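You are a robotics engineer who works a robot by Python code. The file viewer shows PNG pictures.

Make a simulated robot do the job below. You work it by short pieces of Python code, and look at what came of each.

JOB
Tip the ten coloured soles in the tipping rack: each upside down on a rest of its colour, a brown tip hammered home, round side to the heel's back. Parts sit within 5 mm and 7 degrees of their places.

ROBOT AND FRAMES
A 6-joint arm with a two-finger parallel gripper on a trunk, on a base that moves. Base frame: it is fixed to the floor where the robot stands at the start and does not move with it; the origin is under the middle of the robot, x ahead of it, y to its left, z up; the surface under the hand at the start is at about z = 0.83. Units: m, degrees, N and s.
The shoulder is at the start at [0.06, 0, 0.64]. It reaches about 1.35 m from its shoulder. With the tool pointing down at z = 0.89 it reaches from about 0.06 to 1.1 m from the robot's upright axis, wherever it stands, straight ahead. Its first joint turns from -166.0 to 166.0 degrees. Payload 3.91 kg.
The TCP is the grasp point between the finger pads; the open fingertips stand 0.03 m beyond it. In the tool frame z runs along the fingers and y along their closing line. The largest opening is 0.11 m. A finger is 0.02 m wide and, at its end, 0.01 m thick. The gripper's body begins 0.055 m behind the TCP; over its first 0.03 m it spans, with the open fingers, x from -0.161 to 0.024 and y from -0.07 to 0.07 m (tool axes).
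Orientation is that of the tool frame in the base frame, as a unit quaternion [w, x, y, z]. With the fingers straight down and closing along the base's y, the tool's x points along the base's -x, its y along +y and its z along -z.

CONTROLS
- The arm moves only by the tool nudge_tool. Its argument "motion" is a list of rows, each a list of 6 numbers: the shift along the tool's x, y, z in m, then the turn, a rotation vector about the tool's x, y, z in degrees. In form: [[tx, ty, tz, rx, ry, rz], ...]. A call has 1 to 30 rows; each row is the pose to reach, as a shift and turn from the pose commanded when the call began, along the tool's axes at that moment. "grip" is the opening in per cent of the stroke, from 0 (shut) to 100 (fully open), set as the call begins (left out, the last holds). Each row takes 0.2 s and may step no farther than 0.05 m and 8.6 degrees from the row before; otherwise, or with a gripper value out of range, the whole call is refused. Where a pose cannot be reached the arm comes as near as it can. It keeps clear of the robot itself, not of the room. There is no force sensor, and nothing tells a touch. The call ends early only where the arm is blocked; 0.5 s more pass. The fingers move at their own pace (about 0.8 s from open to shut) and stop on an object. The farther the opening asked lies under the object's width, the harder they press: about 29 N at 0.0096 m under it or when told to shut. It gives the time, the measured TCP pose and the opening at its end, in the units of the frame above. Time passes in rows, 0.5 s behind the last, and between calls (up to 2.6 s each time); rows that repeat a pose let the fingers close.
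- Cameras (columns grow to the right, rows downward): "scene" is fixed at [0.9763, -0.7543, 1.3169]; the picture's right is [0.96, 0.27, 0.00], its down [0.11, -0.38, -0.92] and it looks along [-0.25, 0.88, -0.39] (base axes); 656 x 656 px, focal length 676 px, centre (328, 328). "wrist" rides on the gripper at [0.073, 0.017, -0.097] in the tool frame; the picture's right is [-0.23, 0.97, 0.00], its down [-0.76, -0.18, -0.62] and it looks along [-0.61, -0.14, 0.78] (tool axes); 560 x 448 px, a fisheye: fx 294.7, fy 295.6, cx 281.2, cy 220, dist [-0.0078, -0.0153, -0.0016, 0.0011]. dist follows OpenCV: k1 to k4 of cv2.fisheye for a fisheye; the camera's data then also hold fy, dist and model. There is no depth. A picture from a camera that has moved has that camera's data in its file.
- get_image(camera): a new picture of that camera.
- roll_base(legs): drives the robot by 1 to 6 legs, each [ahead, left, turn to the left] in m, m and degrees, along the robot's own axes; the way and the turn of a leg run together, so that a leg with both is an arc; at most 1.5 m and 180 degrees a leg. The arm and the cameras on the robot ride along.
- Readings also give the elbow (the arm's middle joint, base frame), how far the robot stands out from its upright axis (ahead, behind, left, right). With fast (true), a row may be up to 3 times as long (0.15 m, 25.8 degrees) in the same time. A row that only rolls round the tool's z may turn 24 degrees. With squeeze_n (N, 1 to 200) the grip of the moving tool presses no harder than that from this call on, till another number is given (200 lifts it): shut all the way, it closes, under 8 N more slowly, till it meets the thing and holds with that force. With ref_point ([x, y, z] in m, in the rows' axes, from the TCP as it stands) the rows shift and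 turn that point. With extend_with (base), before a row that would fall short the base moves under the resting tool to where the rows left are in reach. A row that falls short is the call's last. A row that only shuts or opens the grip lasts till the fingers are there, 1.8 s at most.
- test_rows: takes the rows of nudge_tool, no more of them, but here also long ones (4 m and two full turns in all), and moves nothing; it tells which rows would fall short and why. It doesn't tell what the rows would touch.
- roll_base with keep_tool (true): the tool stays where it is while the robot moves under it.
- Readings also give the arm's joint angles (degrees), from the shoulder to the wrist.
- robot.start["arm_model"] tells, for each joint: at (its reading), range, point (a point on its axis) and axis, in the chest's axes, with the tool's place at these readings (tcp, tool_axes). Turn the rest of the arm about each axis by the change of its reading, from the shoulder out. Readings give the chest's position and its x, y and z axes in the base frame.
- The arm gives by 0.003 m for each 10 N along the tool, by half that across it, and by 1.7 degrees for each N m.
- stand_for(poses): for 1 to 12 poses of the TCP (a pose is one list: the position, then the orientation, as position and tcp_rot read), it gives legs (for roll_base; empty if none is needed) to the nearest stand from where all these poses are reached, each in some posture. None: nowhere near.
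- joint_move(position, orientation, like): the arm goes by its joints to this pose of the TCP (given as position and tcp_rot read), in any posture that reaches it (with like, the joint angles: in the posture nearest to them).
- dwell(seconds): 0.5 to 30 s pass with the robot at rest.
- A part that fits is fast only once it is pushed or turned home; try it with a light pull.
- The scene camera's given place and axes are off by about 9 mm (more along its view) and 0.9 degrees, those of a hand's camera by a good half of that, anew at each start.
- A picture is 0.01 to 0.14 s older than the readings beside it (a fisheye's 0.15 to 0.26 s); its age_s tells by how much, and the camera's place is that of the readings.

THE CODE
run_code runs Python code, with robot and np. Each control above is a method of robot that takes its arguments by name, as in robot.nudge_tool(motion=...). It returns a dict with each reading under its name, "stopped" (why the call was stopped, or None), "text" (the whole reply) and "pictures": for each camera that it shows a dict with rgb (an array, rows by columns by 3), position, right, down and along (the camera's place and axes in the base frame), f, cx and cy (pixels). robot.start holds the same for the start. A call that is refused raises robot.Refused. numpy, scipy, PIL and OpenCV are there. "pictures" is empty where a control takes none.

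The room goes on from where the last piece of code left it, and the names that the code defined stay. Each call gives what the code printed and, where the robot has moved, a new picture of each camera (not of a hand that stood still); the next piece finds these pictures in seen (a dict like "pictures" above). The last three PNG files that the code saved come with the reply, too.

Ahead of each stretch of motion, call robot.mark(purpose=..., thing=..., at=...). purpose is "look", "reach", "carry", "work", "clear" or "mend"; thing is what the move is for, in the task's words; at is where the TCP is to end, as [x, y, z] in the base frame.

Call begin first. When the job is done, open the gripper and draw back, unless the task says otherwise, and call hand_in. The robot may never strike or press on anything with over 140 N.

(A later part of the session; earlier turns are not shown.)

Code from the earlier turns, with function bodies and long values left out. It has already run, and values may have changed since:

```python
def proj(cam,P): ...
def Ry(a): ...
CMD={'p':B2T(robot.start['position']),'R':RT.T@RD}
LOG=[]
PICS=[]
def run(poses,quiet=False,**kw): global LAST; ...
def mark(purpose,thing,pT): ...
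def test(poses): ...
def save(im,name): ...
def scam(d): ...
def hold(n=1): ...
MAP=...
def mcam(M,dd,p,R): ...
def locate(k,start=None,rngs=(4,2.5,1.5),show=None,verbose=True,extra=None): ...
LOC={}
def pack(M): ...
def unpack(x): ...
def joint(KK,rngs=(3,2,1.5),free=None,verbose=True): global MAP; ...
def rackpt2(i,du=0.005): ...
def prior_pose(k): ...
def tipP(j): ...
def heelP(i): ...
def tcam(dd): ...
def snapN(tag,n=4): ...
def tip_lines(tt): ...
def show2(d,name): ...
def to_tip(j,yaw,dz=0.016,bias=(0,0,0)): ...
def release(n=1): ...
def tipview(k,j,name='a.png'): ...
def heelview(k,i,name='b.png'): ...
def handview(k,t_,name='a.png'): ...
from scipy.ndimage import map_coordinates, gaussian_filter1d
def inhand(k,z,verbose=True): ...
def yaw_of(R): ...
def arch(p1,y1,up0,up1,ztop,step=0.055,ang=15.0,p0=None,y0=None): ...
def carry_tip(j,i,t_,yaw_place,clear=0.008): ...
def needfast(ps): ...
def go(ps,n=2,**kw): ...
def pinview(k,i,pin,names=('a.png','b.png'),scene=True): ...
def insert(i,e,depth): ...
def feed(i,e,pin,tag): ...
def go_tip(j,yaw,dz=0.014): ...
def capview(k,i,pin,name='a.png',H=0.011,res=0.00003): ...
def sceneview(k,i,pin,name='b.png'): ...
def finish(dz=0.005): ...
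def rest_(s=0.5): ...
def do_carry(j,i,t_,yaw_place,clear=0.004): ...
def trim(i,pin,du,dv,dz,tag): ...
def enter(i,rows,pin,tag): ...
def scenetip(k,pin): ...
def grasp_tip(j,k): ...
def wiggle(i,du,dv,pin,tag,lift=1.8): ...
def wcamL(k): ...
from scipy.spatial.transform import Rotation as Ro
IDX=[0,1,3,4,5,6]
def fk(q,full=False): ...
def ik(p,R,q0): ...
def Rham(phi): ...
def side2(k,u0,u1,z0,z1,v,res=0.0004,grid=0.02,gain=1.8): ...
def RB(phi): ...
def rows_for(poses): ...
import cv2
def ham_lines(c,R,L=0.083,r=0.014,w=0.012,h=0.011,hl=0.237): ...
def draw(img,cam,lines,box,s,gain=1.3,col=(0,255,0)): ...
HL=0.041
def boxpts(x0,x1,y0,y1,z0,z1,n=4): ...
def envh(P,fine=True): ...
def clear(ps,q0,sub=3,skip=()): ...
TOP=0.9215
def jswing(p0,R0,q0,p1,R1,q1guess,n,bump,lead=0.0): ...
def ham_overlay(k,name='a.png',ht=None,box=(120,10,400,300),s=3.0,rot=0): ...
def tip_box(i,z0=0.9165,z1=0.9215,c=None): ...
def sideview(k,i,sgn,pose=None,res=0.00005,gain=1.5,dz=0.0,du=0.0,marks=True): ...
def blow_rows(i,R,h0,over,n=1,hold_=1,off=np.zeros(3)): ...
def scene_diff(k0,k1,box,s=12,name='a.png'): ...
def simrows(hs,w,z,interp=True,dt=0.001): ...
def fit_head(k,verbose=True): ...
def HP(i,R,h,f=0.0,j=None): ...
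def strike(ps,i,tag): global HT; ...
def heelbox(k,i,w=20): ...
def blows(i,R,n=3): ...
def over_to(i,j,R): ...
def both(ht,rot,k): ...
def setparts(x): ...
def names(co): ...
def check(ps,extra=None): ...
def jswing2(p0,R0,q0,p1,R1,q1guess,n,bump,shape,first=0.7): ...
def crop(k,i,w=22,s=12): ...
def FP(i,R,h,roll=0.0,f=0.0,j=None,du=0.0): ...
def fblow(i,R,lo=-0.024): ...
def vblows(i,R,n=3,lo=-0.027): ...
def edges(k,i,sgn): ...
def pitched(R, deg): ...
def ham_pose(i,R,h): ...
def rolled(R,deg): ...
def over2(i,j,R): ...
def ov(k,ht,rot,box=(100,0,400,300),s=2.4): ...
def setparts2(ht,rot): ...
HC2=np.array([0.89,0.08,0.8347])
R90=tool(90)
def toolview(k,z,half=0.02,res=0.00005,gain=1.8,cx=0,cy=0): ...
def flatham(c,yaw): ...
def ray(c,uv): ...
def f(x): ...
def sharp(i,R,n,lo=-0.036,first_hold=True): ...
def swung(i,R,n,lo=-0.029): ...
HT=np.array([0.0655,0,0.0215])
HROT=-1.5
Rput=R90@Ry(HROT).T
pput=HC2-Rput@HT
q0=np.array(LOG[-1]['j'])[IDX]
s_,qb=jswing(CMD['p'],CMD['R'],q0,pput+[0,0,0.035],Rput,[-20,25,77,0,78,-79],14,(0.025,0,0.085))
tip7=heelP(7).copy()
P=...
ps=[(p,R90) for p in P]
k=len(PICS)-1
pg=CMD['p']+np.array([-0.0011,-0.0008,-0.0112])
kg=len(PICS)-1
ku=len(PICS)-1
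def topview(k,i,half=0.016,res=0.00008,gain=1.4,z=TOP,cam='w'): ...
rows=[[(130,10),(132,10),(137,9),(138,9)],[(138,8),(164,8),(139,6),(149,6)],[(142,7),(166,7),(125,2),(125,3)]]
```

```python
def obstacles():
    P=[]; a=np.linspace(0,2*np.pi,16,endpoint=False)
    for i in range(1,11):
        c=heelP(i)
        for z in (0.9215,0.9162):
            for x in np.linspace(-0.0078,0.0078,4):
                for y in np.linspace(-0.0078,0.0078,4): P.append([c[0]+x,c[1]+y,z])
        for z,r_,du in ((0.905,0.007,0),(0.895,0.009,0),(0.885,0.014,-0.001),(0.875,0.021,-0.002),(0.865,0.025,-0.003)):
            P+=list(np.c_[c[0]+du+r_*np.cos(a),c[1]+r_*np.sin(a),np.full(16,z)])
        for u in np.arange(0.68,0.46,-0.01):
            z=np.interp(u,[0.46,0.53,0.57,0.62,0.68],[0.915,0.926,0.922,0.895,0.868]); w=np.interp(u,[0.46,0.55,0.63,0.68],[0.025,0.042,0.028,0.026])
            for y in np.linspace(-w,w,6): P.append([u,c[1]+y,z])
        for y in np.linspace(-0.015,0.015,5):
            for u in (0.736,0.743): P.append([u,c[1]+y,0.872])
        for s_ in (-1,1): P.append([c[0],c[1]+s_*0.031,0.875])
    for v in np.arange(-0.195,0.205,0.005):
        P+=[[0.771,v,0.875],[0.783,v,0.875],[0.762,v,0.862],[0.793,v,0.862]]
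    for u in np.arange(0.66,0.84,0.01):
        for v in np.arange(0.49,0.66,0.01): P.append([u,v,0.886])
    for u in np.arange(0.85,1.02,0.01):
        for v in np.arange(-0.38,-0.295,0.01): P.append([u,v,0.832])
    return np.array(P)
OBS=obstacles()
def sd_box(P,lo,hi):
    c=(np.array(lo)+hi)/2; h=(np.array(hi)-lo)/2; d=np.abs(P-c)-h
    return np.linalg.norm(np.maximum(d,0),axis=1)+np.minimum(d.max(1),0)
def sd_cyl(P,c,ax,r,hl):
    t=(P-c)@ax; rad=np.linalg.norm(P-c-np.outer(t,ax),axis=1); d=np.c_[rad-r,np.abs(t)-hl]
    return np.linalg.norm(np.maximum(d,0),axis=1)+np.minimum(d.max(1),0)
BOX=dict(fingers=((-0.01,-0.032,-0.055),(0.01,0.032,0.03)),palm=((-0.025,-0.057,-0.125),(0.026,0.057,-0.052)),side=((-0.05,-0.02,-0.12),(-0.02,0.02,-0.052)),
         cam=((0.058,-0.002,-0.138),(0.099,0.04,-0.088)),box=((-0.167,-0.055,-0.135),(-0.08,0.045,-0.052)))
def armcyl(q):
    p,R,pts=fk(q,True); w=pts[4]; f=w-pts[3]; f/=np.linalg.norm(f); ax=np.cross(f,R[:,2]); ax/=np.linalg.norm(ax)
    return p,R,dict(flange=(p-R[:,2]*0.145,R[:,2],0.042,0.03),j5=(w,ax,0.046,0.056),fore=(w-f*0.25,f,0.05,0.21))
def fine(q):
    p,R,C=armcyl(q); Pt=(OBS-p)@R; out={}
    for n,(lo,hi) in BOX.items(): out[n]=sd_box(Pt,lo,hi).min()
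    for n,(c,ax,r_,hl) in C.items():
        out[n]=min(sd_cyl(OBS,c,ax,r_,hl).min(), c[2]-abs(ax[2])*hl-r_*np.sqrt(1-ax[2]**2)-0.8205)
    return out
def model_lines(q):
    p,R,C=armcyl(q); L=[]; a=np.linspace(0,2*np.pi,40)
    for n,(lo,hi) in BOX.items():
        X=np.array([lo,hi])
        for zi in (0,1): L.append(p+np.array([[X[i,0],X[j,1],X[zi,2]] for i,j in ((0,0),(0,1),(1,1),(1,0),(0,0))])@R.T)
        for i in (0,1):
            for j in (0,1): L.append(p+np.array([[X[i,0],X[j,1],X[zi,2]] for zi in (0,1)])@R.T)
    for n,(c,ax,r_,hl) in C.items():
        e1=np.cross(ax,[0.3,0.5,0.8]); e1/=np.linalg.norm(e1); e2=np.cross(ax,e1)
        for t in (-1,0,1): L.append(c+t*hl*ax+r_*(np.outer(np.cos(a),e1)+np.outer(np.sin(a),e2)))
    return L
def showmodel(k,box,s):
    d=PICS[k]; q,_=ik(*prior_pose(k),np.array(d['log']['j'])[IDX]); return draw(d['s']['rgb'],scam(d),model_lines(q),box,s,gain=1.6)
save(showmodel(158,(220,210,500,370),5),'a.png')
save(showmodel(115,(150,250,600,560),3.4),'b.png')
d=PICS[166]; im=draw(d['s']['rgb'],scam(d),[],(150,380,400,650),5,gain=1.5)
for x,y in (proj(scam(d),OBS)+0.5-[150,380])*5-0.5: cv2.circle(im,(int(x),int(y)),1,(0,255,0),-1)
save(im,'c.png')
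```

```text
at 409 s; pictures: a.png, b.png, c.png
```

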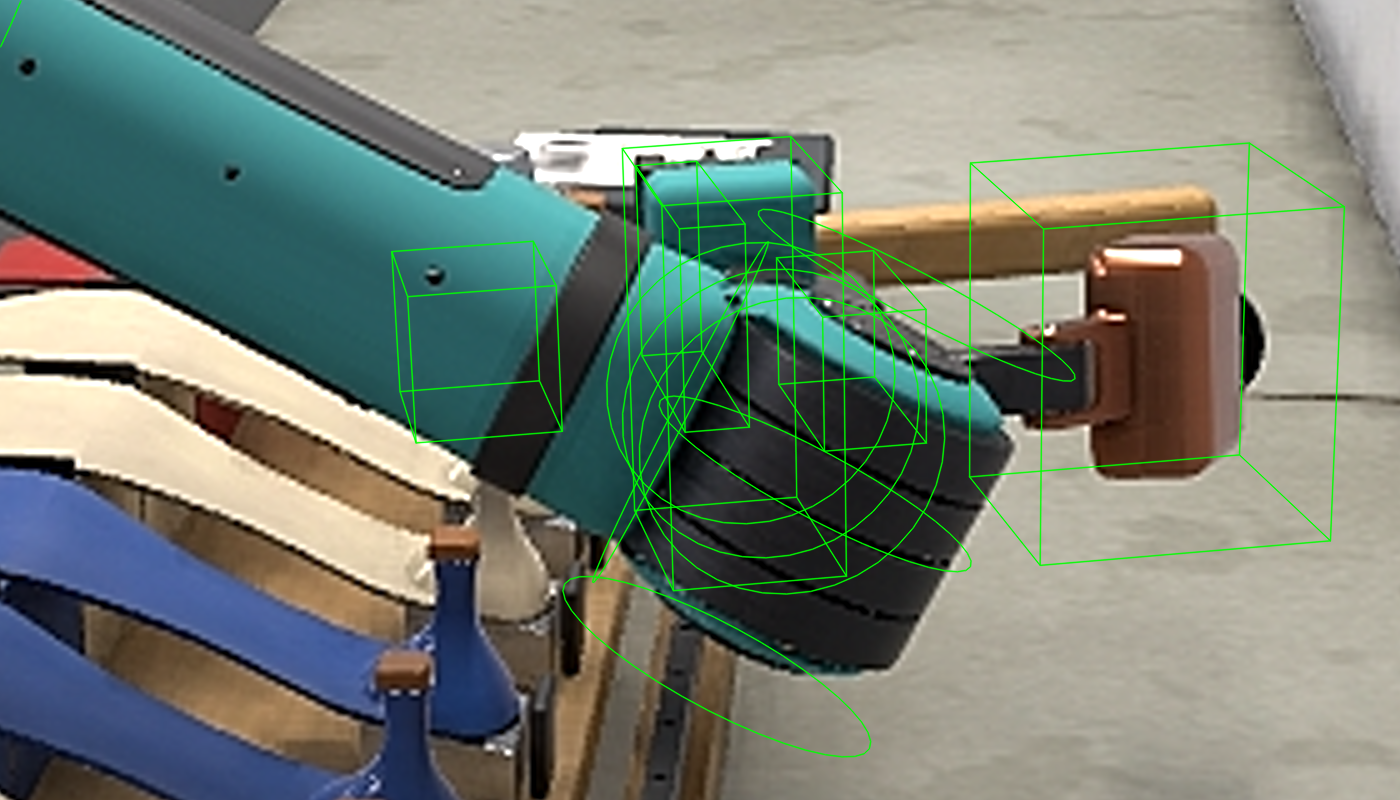

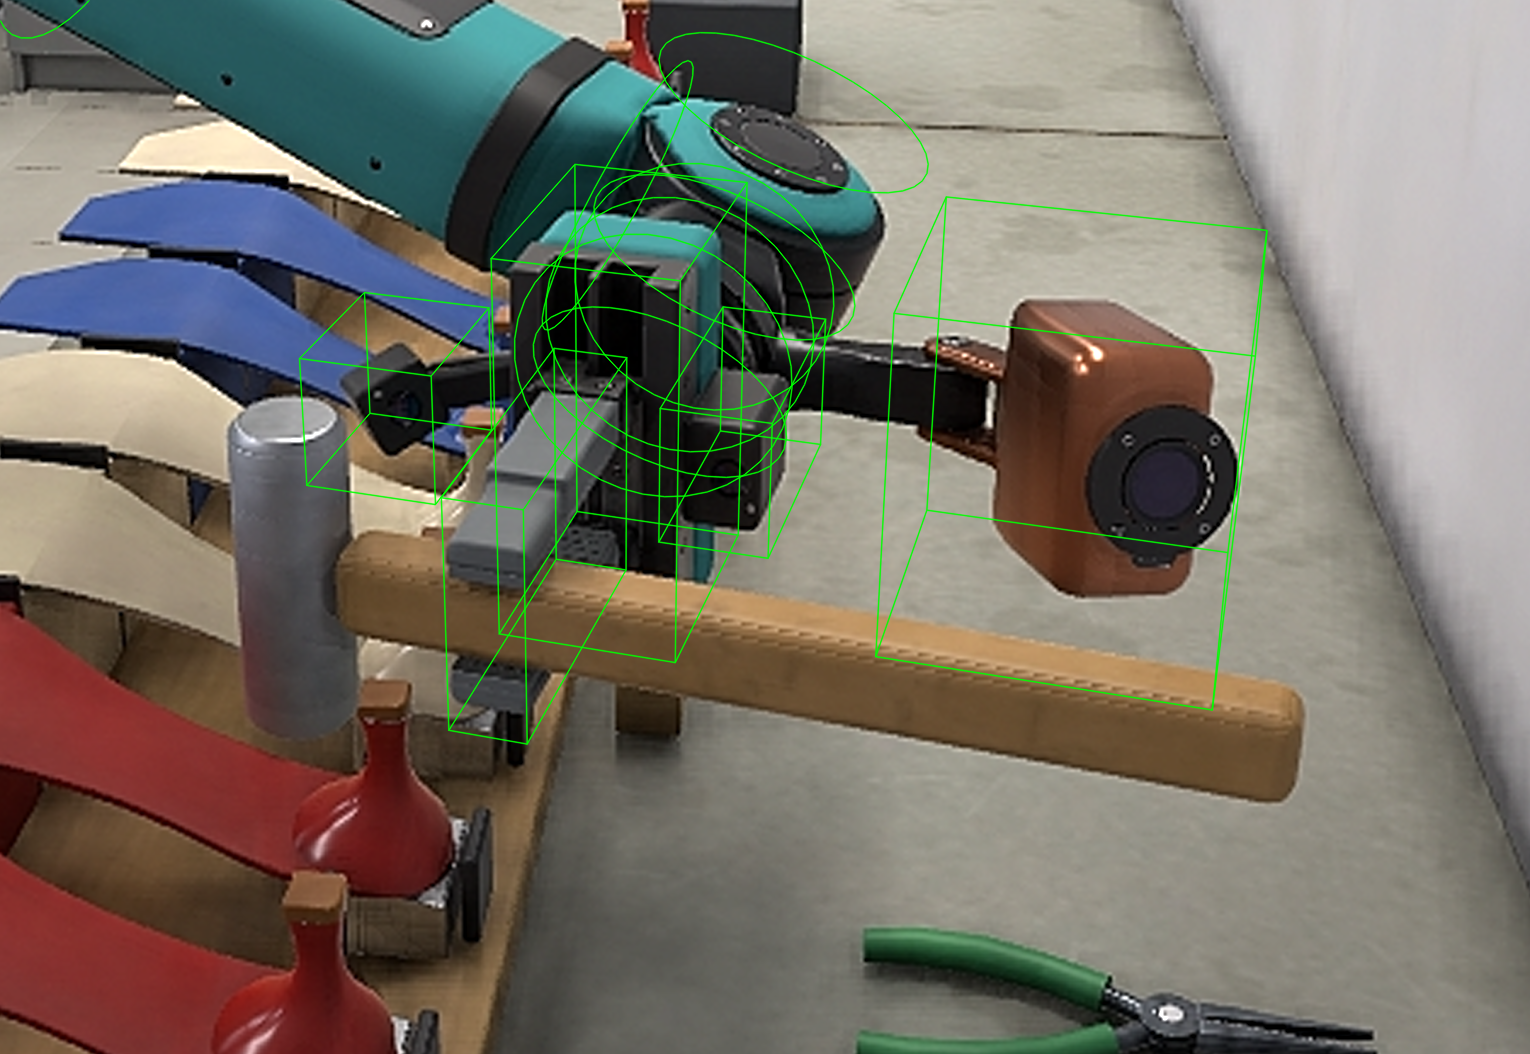

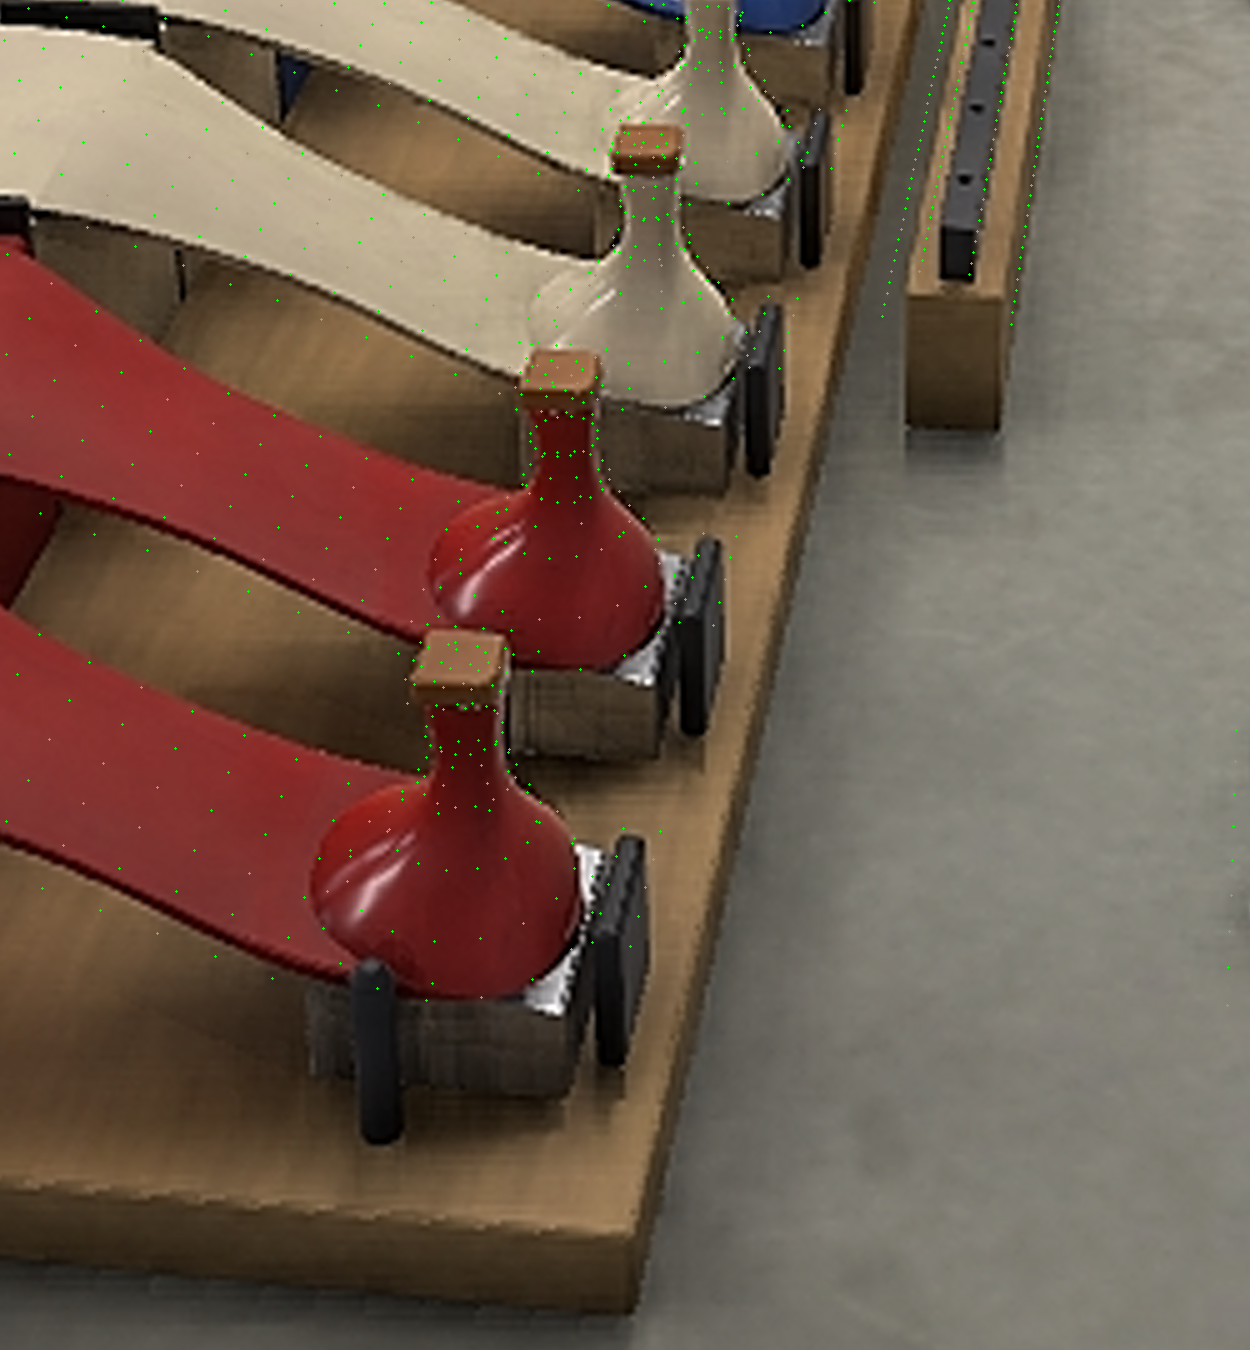

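```python
a=np.linspace(0,2*np.pi,16,endpoint=False)
OBS=np.vstack([OBS]+[np.c_[heelP(i)[0]+du+r_*np.cos(a),heelP(i)[1]+0.8*r_*np.sin(a),np.full(16,z)] for i in range(1,11) for z,r_,du in ((0.886,0.019,-0.004),(0.876,0.028,-0.007))])
BOX['cam']=((0.058,-0.002,-0.132),(0.096,0.037,-0.086)); BOX['stalk']=((0.02,-0.005,-0.155),(0.075,0.028,-0.105))
def armcyl(q):
    p,R,pts=fk(q,True); w=pts[4]; f=w-pts[3]; f/=np.linalg.norm(f); ax=np.cross(f,R[:,2]); ax/=np.linalg.norm(ax)
    return p,R,dict(flange=(p-R[:,2]*0.145,R[:,2],0.042,0.03),j5=(w,ax,0.047,0.047),fore=(w-f*0.25,f,0.05,0.21))
def Rpost(face,phi,pitch,roll=2.0): return rolled(pitched(Rham(phi) if face=='A' else RB(phi),pitch),roll)
def guess(face,i):
    az=np.degrees(np.arctan2(heelP(i)[1]+(-0.2 if face=='A' else 0.2),0.78))+9.35
    return np.array([-az,22,95,80,100,-28.]) if face=='A' else np.array([-az,22,95,-80,100,28.])
HTs=HT.copy(); DU=0.002
print(pitched(RB(10),4)[:,2])
for htx in (0.060,0.075):
  HT=np.array([htx,0,0.020]); print('HT',htx)
  for face,heels in (('B',range(1,11)),('A',(1,2,3,4,5,7))):
    for i in heels:
        out=[]
        for pitch in (3,7):
            best=None
            for phi in range(-24,21,2):
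                R=Rpost(face,phi,pitch)
                qt,e=ik(*HP(i,R,0.114),guess(face,i))
                if abs(qt[4])>113: continue
                qb,e=ik(*HP(i,R,-0.028),qt); c=fine(qb); m=min(c.values())
                if best is None or m>best[0]+0.0003: best=(m,phi,min(c,key=c.get),qt[4])
            out.append('p%d: '%pitch+('none' if best is None else '%.0f mm phi %d %s J5 %.0f'%(best[0]*1e3,best[1],best[2],best[3])))
        print(face,i,' | '.join(out))
HT=HTs
```

```text
[-0.1732 -0.9824 -0.0698]
HT 0.06
B 1 p3: 10 mm phi 20 cam J5 95 | p7: 8 mm phi 20 cam J5 94
B 2 p3: 7 mm phi 20 cam J5 101 | p7: 6 mm phi 20 cam J5 100
B 3 p3: 8 mm phi 14 cam J5 102 | p7: 9 mm phi 20 cam J5 106
B 4 p3: 8 mm phi 16 palm J5 110 | p7: 9 mm phi 20 cam J5 112
B 5 p3: 2 mm phi 2 cam J5 106 | p7: 1 mm phi 12 cam J5 112
B 6 p3: 0 mm phi 0 stalk J5 111 | p7: 6 mm phi 0 cam J5 109
B 7 p3: -9 mm phi -6 j5 J5 112 | p7: 3 mm phi -4 cam J5 112
B 8 p3: -14 mm phi -12 flange J5 113 | p7: -8 mm phi -20 palm J5 105
B 9 p3: -3 mm phi -18 palm J5 113 | p7: -2 mm phi -18 palm J5 112
B 10 p3: -3 mm phi -24 palm J5 113 | p7: 2 mm phi -24 palm J5 112
A 1 p3: 36 mm phi -24 fingers J5 110 | p7: 36 mm phi -20 fingers J5 113
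A 2 p3: -3 mm phi -16 palm J5 112 | p7: 3 mm phi -14 palm J5 113
A 3 p3: -12 mm phi -10 j5 J5 112 | p7: -1 mm phi -8 j5 J5 112
A 4 p3: -1 mm phi -2 j5 J5 112 | p7: 13 mm phi 0 j5 J5 113
A 5 p3: 8 mm phi 4 fore J5 111 | p7: 13 mm phi 2 palm J5 108
A 7 p3: 8 mm phi 4 palm J5 97 | p7: 13 mm phi 2 palm J5 94
HT 0.075
B 1 p3: 12 mm phi 20 cam J5 95 | p7: 11 mm phi 20 cam J5 94
B 2 p3: 10 mm phi 20 cam J5 101 | p7: 9 mm phi 20 cam J5 100
B 3 p3: 8 mm phi 16 palm J5 104 | p7: 11 mm phi 20 cam J5 106
B 4 p3: 8 mm phi 16 palm J5 110 | p7: 13 mm phi 20 cam J5 112
B 5 p3: 2 mm phi 0 cam J5 104 | p7: 1 mm phi 12 cam J5 112
B 6 p3: 1 mm phi 2 stalk J5 112 | p7: 6 mm phi 0 cam J5 109
B 7 p3: -1 mm phi -6 j5 J5 112 | p7: 3 mm phi -10 cam J5 107
B 8 p3: -9 mm phi -12 j5 J5 112 | p7: 3 mm phi -10 j5 J5 113
B 9 p3: 1 mm phi -20 palm J5 111 | p7: 7 mm phi -20 palm J5 110
B 10 p3: -2 mm phi -24 palm J5 112 | p7: 3 mm phi -24 palm J5 112
A 1 p3: 45 mm phi -24 fingers J5 110 | p7: 45 mm phi -20 fingers J5 113
A 2 p3: 9 mm phi -16 palm J5 112 | p7: 15 mm phi -14 palm J5 113
A 3 p3: -4 mm phi -8 j5 J5 113 | p7: 7 mm phi -8 j5 J5 112
A 4 p3: 6 mm phi -2 fore J5 112 | p7: 16 mm phi -2 palm J5 111
A 5 p3: 8 mm phi 0 palm J5 107 | p7: 14 mm phi -2 palm J5 105
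A 7 p3: 8 mm phi -2 j5 J5 92 | p7: 14 mm phi -4 palm J5 89
at 409 s; pictures: none, as the robot has not moved
```

```python
HTs=HT.copy(); HT=np.array([0.072,0,0.020])
def scan(face,i,pitches,rolls,h=-0.022,dv=0.0,phis=range(-24,37,3)):
    global OBS
    out=[]; O=OBS; off=np.array([0,dv,0])
    OBS=O-off
    try:
      for pitch in pitches:
        best=None
        for roll in rolls:
          for phi in phis:
            R=Rpost(face,phi,pitch,roll)
            g=guess(face,i); g[0]=-(np.degrees(np.arctan2(heelP(i)[1]-dv+(-0.2 if face=='A' else 0.2),0.78))+9.35)
            qt,e=ik(ham_pose(i,R,0.114)-off,R,g)
            if abs(qt[4])>113 or e>0.5 or qt[2]<8: continue
            qb,e=ik(ham_pose(i,R,h)-off,R,qt); c=fine(qb); m=min(c.values())
            if best is None or m>best[0]+0.0005: best=(m,phi,roll,min(c,key=c.get),qt[4])
        out.append('p%d: '%pitch+('none' if best is None else '%.0f mm phi %d roll %d %s J5 %.0f'%(best[0]*1e3,*best[1:])))
    finally: OBS=O
    print(face,i,'dv',dv,' | '.join(out))
for i in range(1,11): scan('B',i,(5,10,14),(-3,2))
for i in (1,2,3,4,5,7): scan('A',i,(5,10),(2,))
HT=HTs
```

```text
B 1 dv 0.0 p5: 37 mm phi 36 roll -3 cam J5 108 | p10: 36 mm phi 36 roll -3 cam J5 107 | p14: 36 mm phi 36 roll -3 cam J5 106
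B 2 dv 0.0 p5: 31 mm phi 33 roll -3 cam J5 111 | p10: 35 mm phi 36 roll -3 cam J5 112 | p14: 35 mm phi 36 roll -3 cam J5 111
B 3 dv 0.0 p5: 17 mm phi 27 roll 2 palm J5 112 | p10: 20 mm phi 27 roll 2 cam J5 111 | p14: 25 mm phi 30 roll -3 palm J5 112
B 4 dv 0.0 p5: 10 mm phi 18 roll -3 cam J5 111 | p10: 13 mm phi 21 roll -3 cam J5 112 | p14: 15 mm phi 21 roll -3 cam J5 111
B 5 dv 0.0 p5: 3 mm phi 12 roll -3 cam J5 113 | p10: 5 mm phi -15 roll 2 cam J5 89 | p14: 9 mm phi -15 roll 2 cam J5 88
B 6 dv 0.0 p5: 7 mm phi 3 roll -3 cam J5 112 | p10: 7 mm phi -15 roll 2 cam J5 96 | p14: 10 mm phi -18 roll -3 palm J5 92
B 7 dv 0.0 p5: 4 mm phi -6 roll -3 cam J5 111 | p10: 4 mm phi -15 roll 2 cam J5 102 | p14: 11 mm phi -18 roll 2 cam J5 99
B 8 dv 0.0 p5: -3 mm phi -12 roll 2 j5 J5 112 | p10: 7 mm phi -15 roll 2 j5 J5 108 | p14: 10 mm phi -15 roll 2 cam J5 107
B 9 dv 0.0 p5: 9 mm phi -18 roll 2 palm J5 112 | p10: 8 mm phi -18 roll -3 cam J5 111 | p14: 10 mm phi -18 roll -3 palm J5 110
B 10 dv 0.0 p5: 6 mm phi -24 roll 2 palm J5 112 | p10: 12 mm phi -24 roll 2 palm J5 111 | p14: 17 mm phi -24 roll 2 palm J5 111
A 1 dv 0.0 p5: 48 mm phi -24 roll 2 fingers J5 110 | p10: 48 mm phi -24 roll 2 fingers J5 109
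A 2 dv 0.0 p5: 12 mm phi -15 roll 2 palm J5 112 | p10: 14 mm phi -15 roll 2 palm J5 111
A 3 dv 0.0 p5: 3 mm phi -9 roll 2 j5 J5 112 | p10: 22 mm phi -6 roll 2 j5 J5 113
A 4 dv 0.0 p5: 14 mm phi -3 roll 2 j5 J5 111 | p10: 26 mm phi -3 roll 2 palm J5 109
A 5 dv 0.0 p5: 17 mm phi 0 roll 2 palm J5 107 | p10: 23 mm phi -3 roll 2 palm J5 103
A 7 dv 0.0 p5: 17 mm phi 0 roll 2 palm J5 93 | p10: 23 mm phi -3 roll 2 palm J5 89
at 409 s; pictures: none, as the robot has not moved
```

```python
mark('work','brown tip',pg)
r=run([(pg+[0,0,0.0],R90),(pg+[0,0,-0.002],R90)])
mark('clear','brown tip',pg+[0,0,0.02])
r=run(hold(1),grip=22,squeeze_n=200)
pH=np.array([HC2[0]+0.0005,HC2[1]+0.0005+0.064,0.8538])
P=[pg+[0,0,0.006],pg+[0.002,0,0.018],pg+[0.02,0,0.028],pg+[0.06,-0.001,0.030],pg+[0.105,-0.001,0.021],pH+[-0.034,0.0,0.092],pH+[-0.008,0.0,0.060],pH+[0,0,0.036],pH+[0,0,0.024]]
ps=[(p,R90) for p in P]
mark('reach','hammer',pH)
r=go(ps,1,grip=42)
snapN('ham5a',4); k=len(PICS)-1; LOC[k]=prior_pose(k)
save(toolview(k,LOC[k][0][2]-0.8347,half=0.05,res=0.0001,gain=1.4,cx=0.035),'a.png')
scene_diff(130,k,(290,285,350,370),s=8,name='c.png')
```

```text
t 409.5 n 2 p [0.709  0.1471 0.9471] err mm [0.4 0.6 1. ] rot [-0.22  0.26 -0.11] g 0.0145 j [-23.0, 7.1, 0.0, 94.6, -0.2, 78.2, -76.3] STOP None
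t 410.1 n 1 p [0.7084 0.1469 0.9459] err mm [-0.2  0.4 -0.2] rot [-0.37  0.44 -0.11] g 0.0243 j [-23.0, 7.2, 0.0, 94.8, -0.3, 78.1, -76.2] STOP None
t 412.3 n 10 p [0.8886 0.1423 0.8781] err mm [-1.9 -2.2  0.3] rot [ 0.09  0.07 -0.18] g 0.0465 j [-19.8, 25.1, 0.0, 76.9, 0.0, 77.7, -79.5] STOP None
at 412 s; pictures: scene, wrist, a.png, c.png
```

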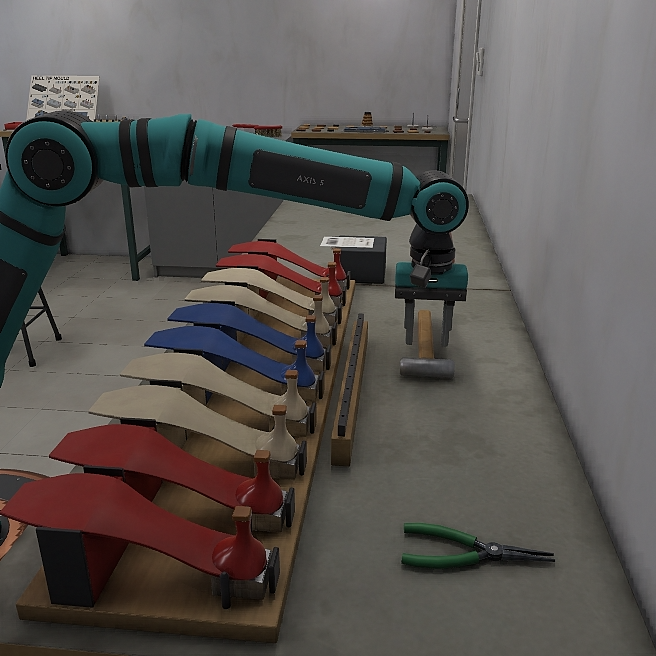

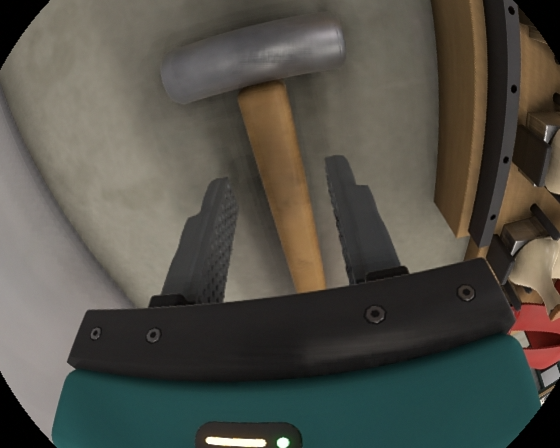

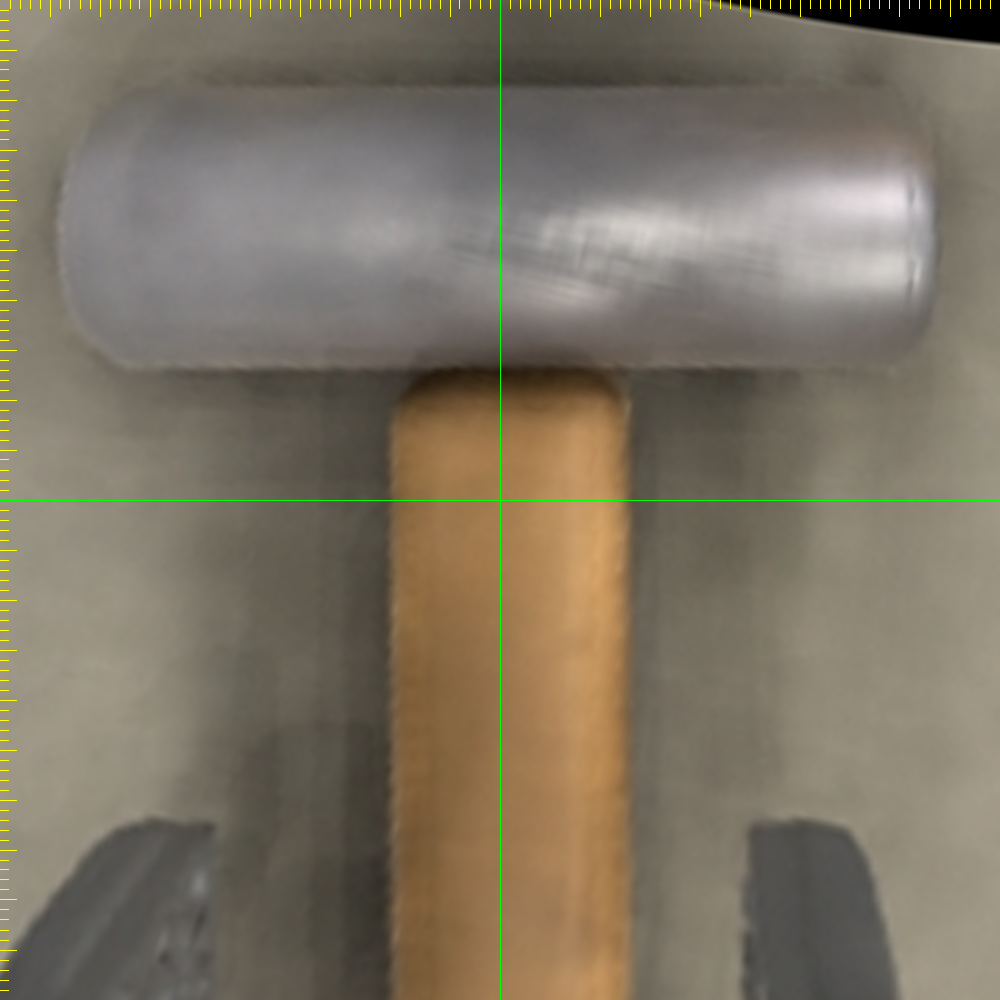

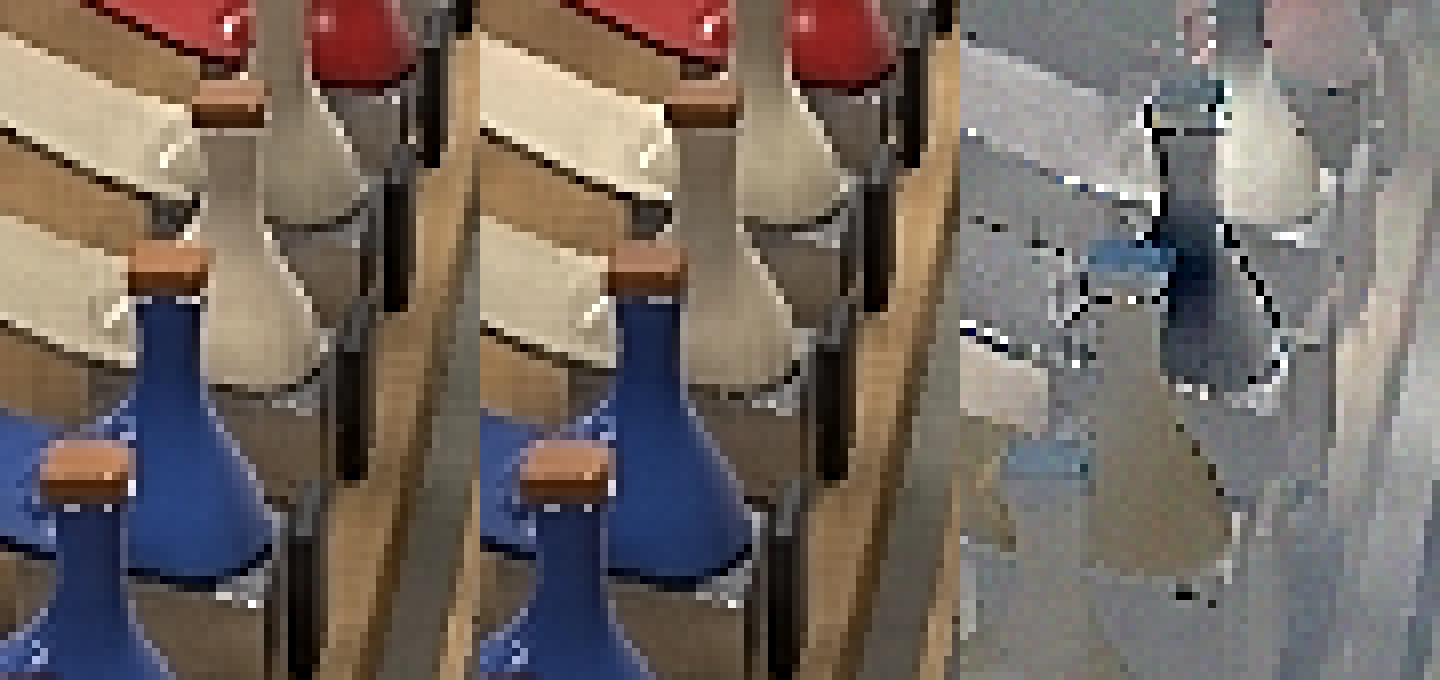

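```python
pH=np.array([CMD['p'][0]-0.002,CMD['p'][1]+0.0005,0.8535])
mark('reach','hammer',pH)
r=run([(pH+[0,0,dz],R90) for dz in (0.012,0.003,0.0)])
r=run(hold(1),grip=0)
snapN('ham5g',4); k=len(PICS)-1; LOC[k]=prior_pose(k)
HT=np.array([fit_head(k)+0.0125,0,LOC[k][0][2]-0.8347]); print(HT); setparts2(HT,0)
save(ov(k,HT,0,box=(100,0,400,300),s=3),'b.png')
POST={('A',7):(8,5),('A',5):(0,6),('A',4):(-3,8),('A',3):(-6.5,10),('A',2):(-14.5,9),('A',1):(-21,6)}
LO=-0.034; TP=LO+0.1495
def RR(face,i): return Rpost(face,*POST[(face,i)])
def blend(a,b,f):
    return (a[0]+(b[0]-a[0])*f, Ro.from_rotvec(Ro.from_matrix(b[1]@a[1].T).as_rotvec()*f).as_matrix()@a[1])
def three(face,i,n=3):
    R=RR(face,i); ps=[]
    for b in range(n):
        ps+=[HP(i,R,TP),HP(i,R,LO)]
        if b<n-1: ps+=[HP(i,R,0.04),HP(i,R,TP)]
    return ps
def cross(face,i,j):
    Ri,Rj=RR(face,i),RR(face,j); far=abs(i-j)>1
    fs=[(0.04,0.0),(0.105,0.22),(TP,0.62),(TP,0.92)] if far else [(0.04,0.0),(0.105,0.5)]
    return [blend(HP(i,Ri,h),HP(j,Rj,h),f) for h,f in fs]+[HP(j,Rj,TP)]
DU=0.002
for i in (7,5,4,3,2,1):
    R=RR('A',i); qt,e=ik(*HP(i,R,TP),guess('A',i)); qb,e=ik(*HP(i,R,-0.027),qt); c=fine(qb)
    print(i,np.round(qt),{n:round(v*1e3) for n,v in c.items()})
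```

```text
t 413.5 n 3 p [0.8895 0.1449 0.8518] err mm [ 1.  -0.1 -1.7] rot [ 0.    0.   -0.11] g 0.0465 j [-19.9, 25.6, 0.0, 78.9, 0.1, 75.2, -79.3] STOP None
t 414.0 n 1 p [0.8894 0.1453 0.8521] err mm [ 0.9  0.3 -1.4] rot [ 0.    0.   -0.18] g 0.0233 j [-20.0, 25.6, 0.0, 78.8, 0.0, 75.3, -79.3] STOP None
[0.0643 0.     0.0188]
7 [ -6.  16.  89.  82. 100. -18.] {'fingers': 30, 'palm': 12, 'side': 54, 'cam': 21, 'box': 78, 'stalk': 26, 'flange': 33, 'j5': 29, 'fore': 25}
5 [ 10.  16.  88.  79. 107. -19.] {'fingers': 29, 'palm': 13, 'side': 52, 'cam': 23, 'box': 69, 'stalk': 27, 'flange': 22, 'j5': 12, 'fore': 15}
4 [ 16.  19.  84.  77. 110. -19.] {'fingers': 29, 'palm': 18, 'side': 54, 'cam': 26, 'box': 71, 'stalk': 32, 'flange': 22, 'j5': 13, 'fore': 20}
3 [ 22.  22.  78.  75. 112. -18.] {'fingers': 34, 'palm': 19, 'side': 69, 'cam': 30, 'box': 66, 'stalk': 33, 'flange': 18, 'j5': 12, 'fore': 25}
2 [ 29.  25.  74.  76. 112. -16.] {'fingers': 28, 'palm': 7, 'side': 54, 'cam': 30, 'box': 77, 'stalk': 34, 'flange': 35, 'j5': 75, 'fore': 66}
1 [ 35.  30.  67.  80. 112. -13.] {'fingers': 39, 'palm': 53, 'side': 98, 'cam': 75, 'box': 132, 'stalk': 99, 'flange': 89, 'j5': 78, 'fore': 71}
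at 414 s; pictures: scene, wrist, b.png
```

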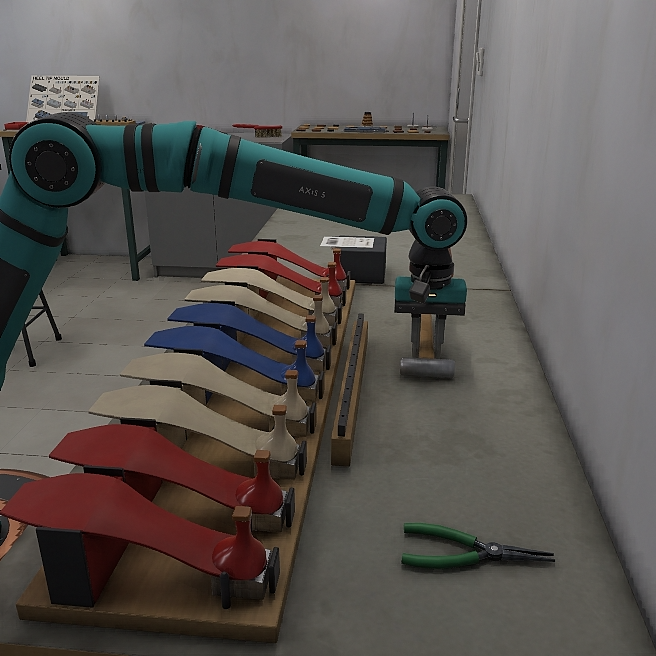

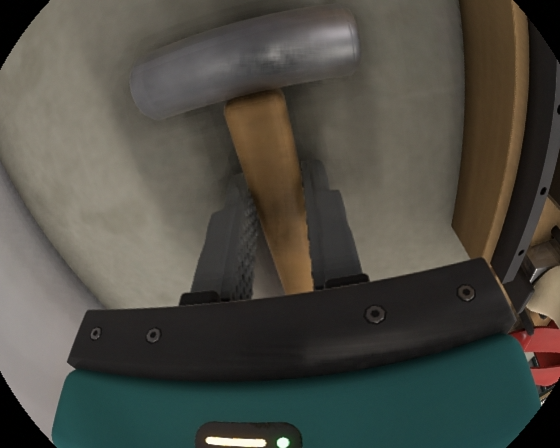

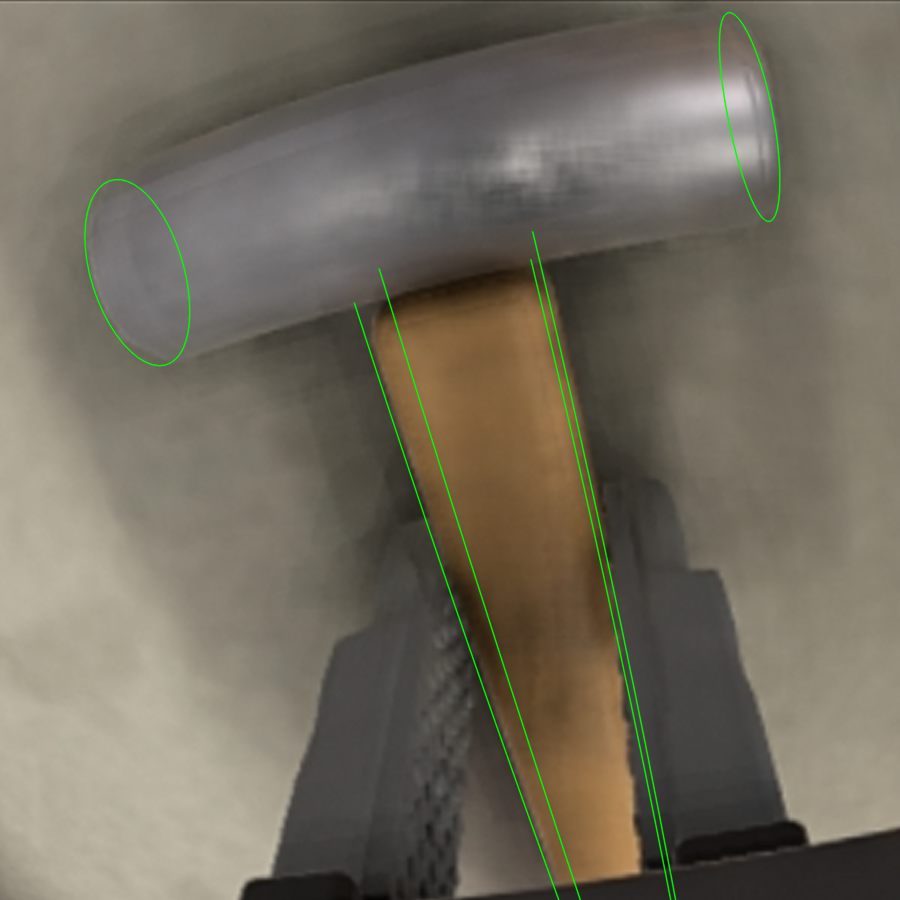

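```python
R7=RR('A',7)
q0=np.array(LOG[-1]['j'])[IDX]
p_start=CMD['p'].copy()
upn=[(p_start+np.array(d),R90) for d in ([0,0,0.006],[0,0,0.022],[0,0,0.045])]
s_,qb=jswing(upn[-1][0],R90,q0,ham_pose(7,R7,TP),R7,guess('A',7),13,(0.02,0,0.05))
ps=upn+s_[1:]
sv=dict(CMD); CMD['p'],CMD['R']=ps[3]; Q=clear(ps[4:],q0); CMD.update(sv)
print(np.round([np.linalg.norm(b[0]-a[0]) for a,b in zip([(CMD['p'],)]+ps[:-1],ps)],3))
mark('carry','hammer',ps[-1][0])
r=run(ps,fast=True)
ps=three('A',7)+cross('A',7,5)
t0=LOG[-1]['t']
k0,k,r=strike(ps,7,'F7'); print('extra',round(r['time_s']-t0-0.5-0.2*len(ps),2))
def aimview(k,i,half=0.03):
    # the tip seen from above, with the face's outline dropped straight down on it
    im=topview(k,i,half=half,res=0.00012); pt,Rt=LOC[k]; down=-np.sign(Rt[2,1])*np.array([0,1.0,0])
    c=pt+Rt@(HT+down*HL)-heelP(i)
    cv2.circle(im,(int((half+c[0])/0.00012),int((half-c[1])/0.00012)),int(0.014/0.00012),(0,255,255),1)
    return im
save(np.hstack([ov(k,HT,0)[:500],aimview(k,5)[:500]]),'a.png')
```

```text
{'head': (29, 168), 'handle': (60, 106), 'fingers': (66, 165), 'palm': (140, 129), 'cam': (149, 198), 'box': (156, 59), 'wrist': (165, 126), 'forearm': (155, 191)}
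q min [-18.  16.  73.  13.  86. -69.] max [ -6.  25.  89.  82. 100. -18.] max step [ 2.4  1.3  5.9 13.4 11.1 10.8]
[0.006 0.016 0.023 0.018 0.021 0.024 0.024 0.023 0.022 0.021 0.02  0.02  0.017 0.011 0.004]
t 417.5 n 15 p [0.7773 0.141  1.081 ] err mm [ 1.4 -0.2 -0.7] rot [-0.23 -0.02  0.15] g 0.0233 j [-5.5, 15.4, 0.0, 89.5, 81.8, 100.2, -18.4] STOP None
t 421.6 n 15 p [ 0.7723 -0.053   1.0837] err mm [-0.9 -1.4  1.8] rot [-0.11 -0.11 -0.02] g 0.0233 j [9.8, 15.9, 0.0, 88.0, 79.1, 106.8, -18.9] STOP None
None
head x 70.9
extra 0.6
at 422 s; pictures: scene, wrist, a.png
```

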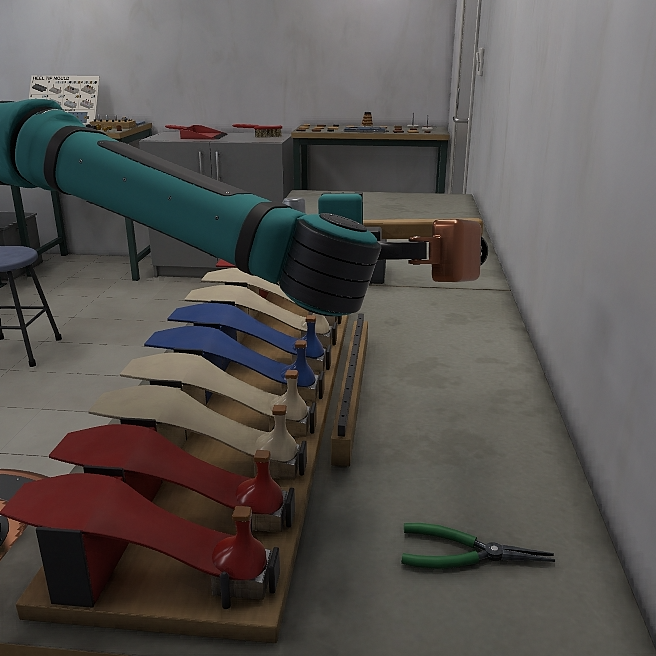

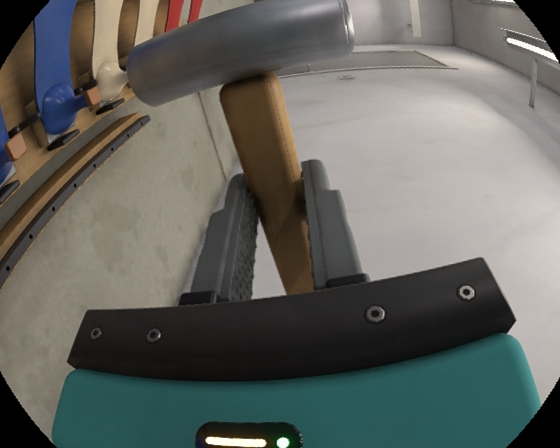

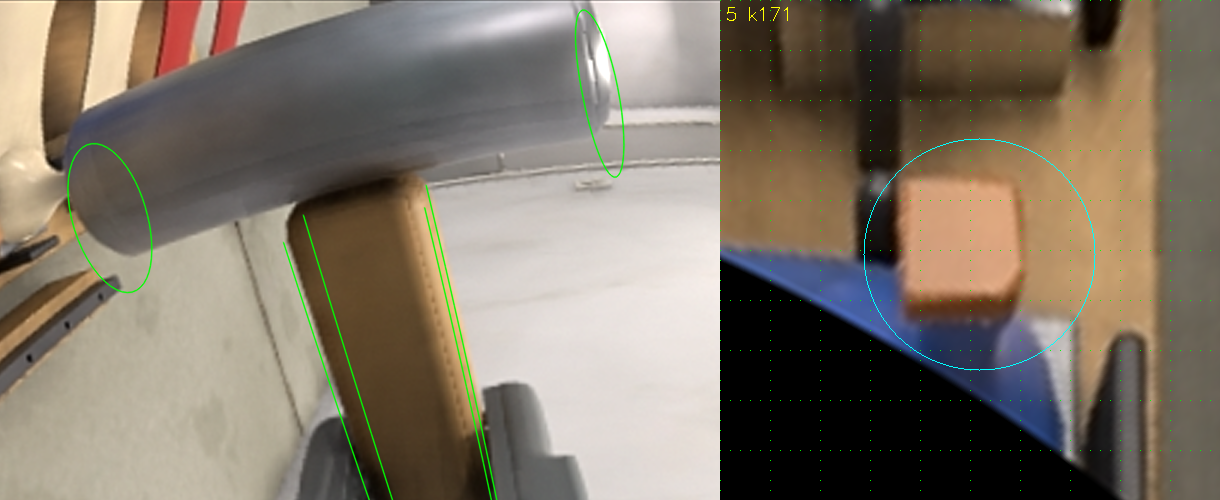

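```python
def fit_head(k,verbose=True):
    d=PICS[k]; c=tcam(d); g=d['w']['rgb'].astype(float)
    f=(g[...,0]-g[...,2])/(g[...,0]+g[...,2]+10)
    xs=np.linspace(HT[0]-0.022,HT[0]+0.002,97); prof=np.zeros(len(xs))
    for y in np.linspace(-0.005,0.005,7):
        q=proj(c,np.array([[x,y,HT[2]-0.0087] for x in xs])); prof+=map_coordinates(f,[q[:,1],q[:,0]],order=1)
    gr=gaussian_filter1d(prof,3,order=1,mode='nearest')
    return xs[np.argmin(gr)]
def strike(ps,i,tag):
    global HT
    k0=len(PICS)-1; t0=LOG[-1]['t']
    mark('work','brown tip',ham_pose(i,ps[0][1],0))
    r=run(ps,fast=True)
    snapN(tag,4); k=len(PICS)-1; LOC[k]=prior_pose(k)
    x=fit_head(k)+0.0127; print('head x',round(x*1e3,1),'extra',round(r['time_s']-t0-0.5-0.2*len(ps),2))
    if abs(x-HT[0])<0.011: HT=np.array([x,0,HT[2]])
    return k0,k,r
HT=np.array([0.0705,0,0.0205]); DU=0.004; LO=-0.032; TP=LO+0.1495
def look(k,i):
    save(np.hstack([ov(k,HT,0)[:500],aimview(k,i)[:500]]),'a.png')
ps=three('A',5)+cross('A',5,4)
test(ps)
k0,k,r=strike(ps,5,'F5'); look(k,4)
scene_diff(k0,k,(230,300,380,600),s=3,name='c.png')
```

```text
every row is in reach
t 424.8 n 13 p [ 0.7848 -0.1441  1.0856] err mm [1.5 3.  0.7] rot [-0.05  0.27  0.24] g 0.0233 j [15.9, 19.4, 0.0, 82.2, 76.9, 109.9, -17.6] STOP None
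head x 72.4 extra 0.1
at 425 s; pictures: scene, wrist, a.png, c.png
```

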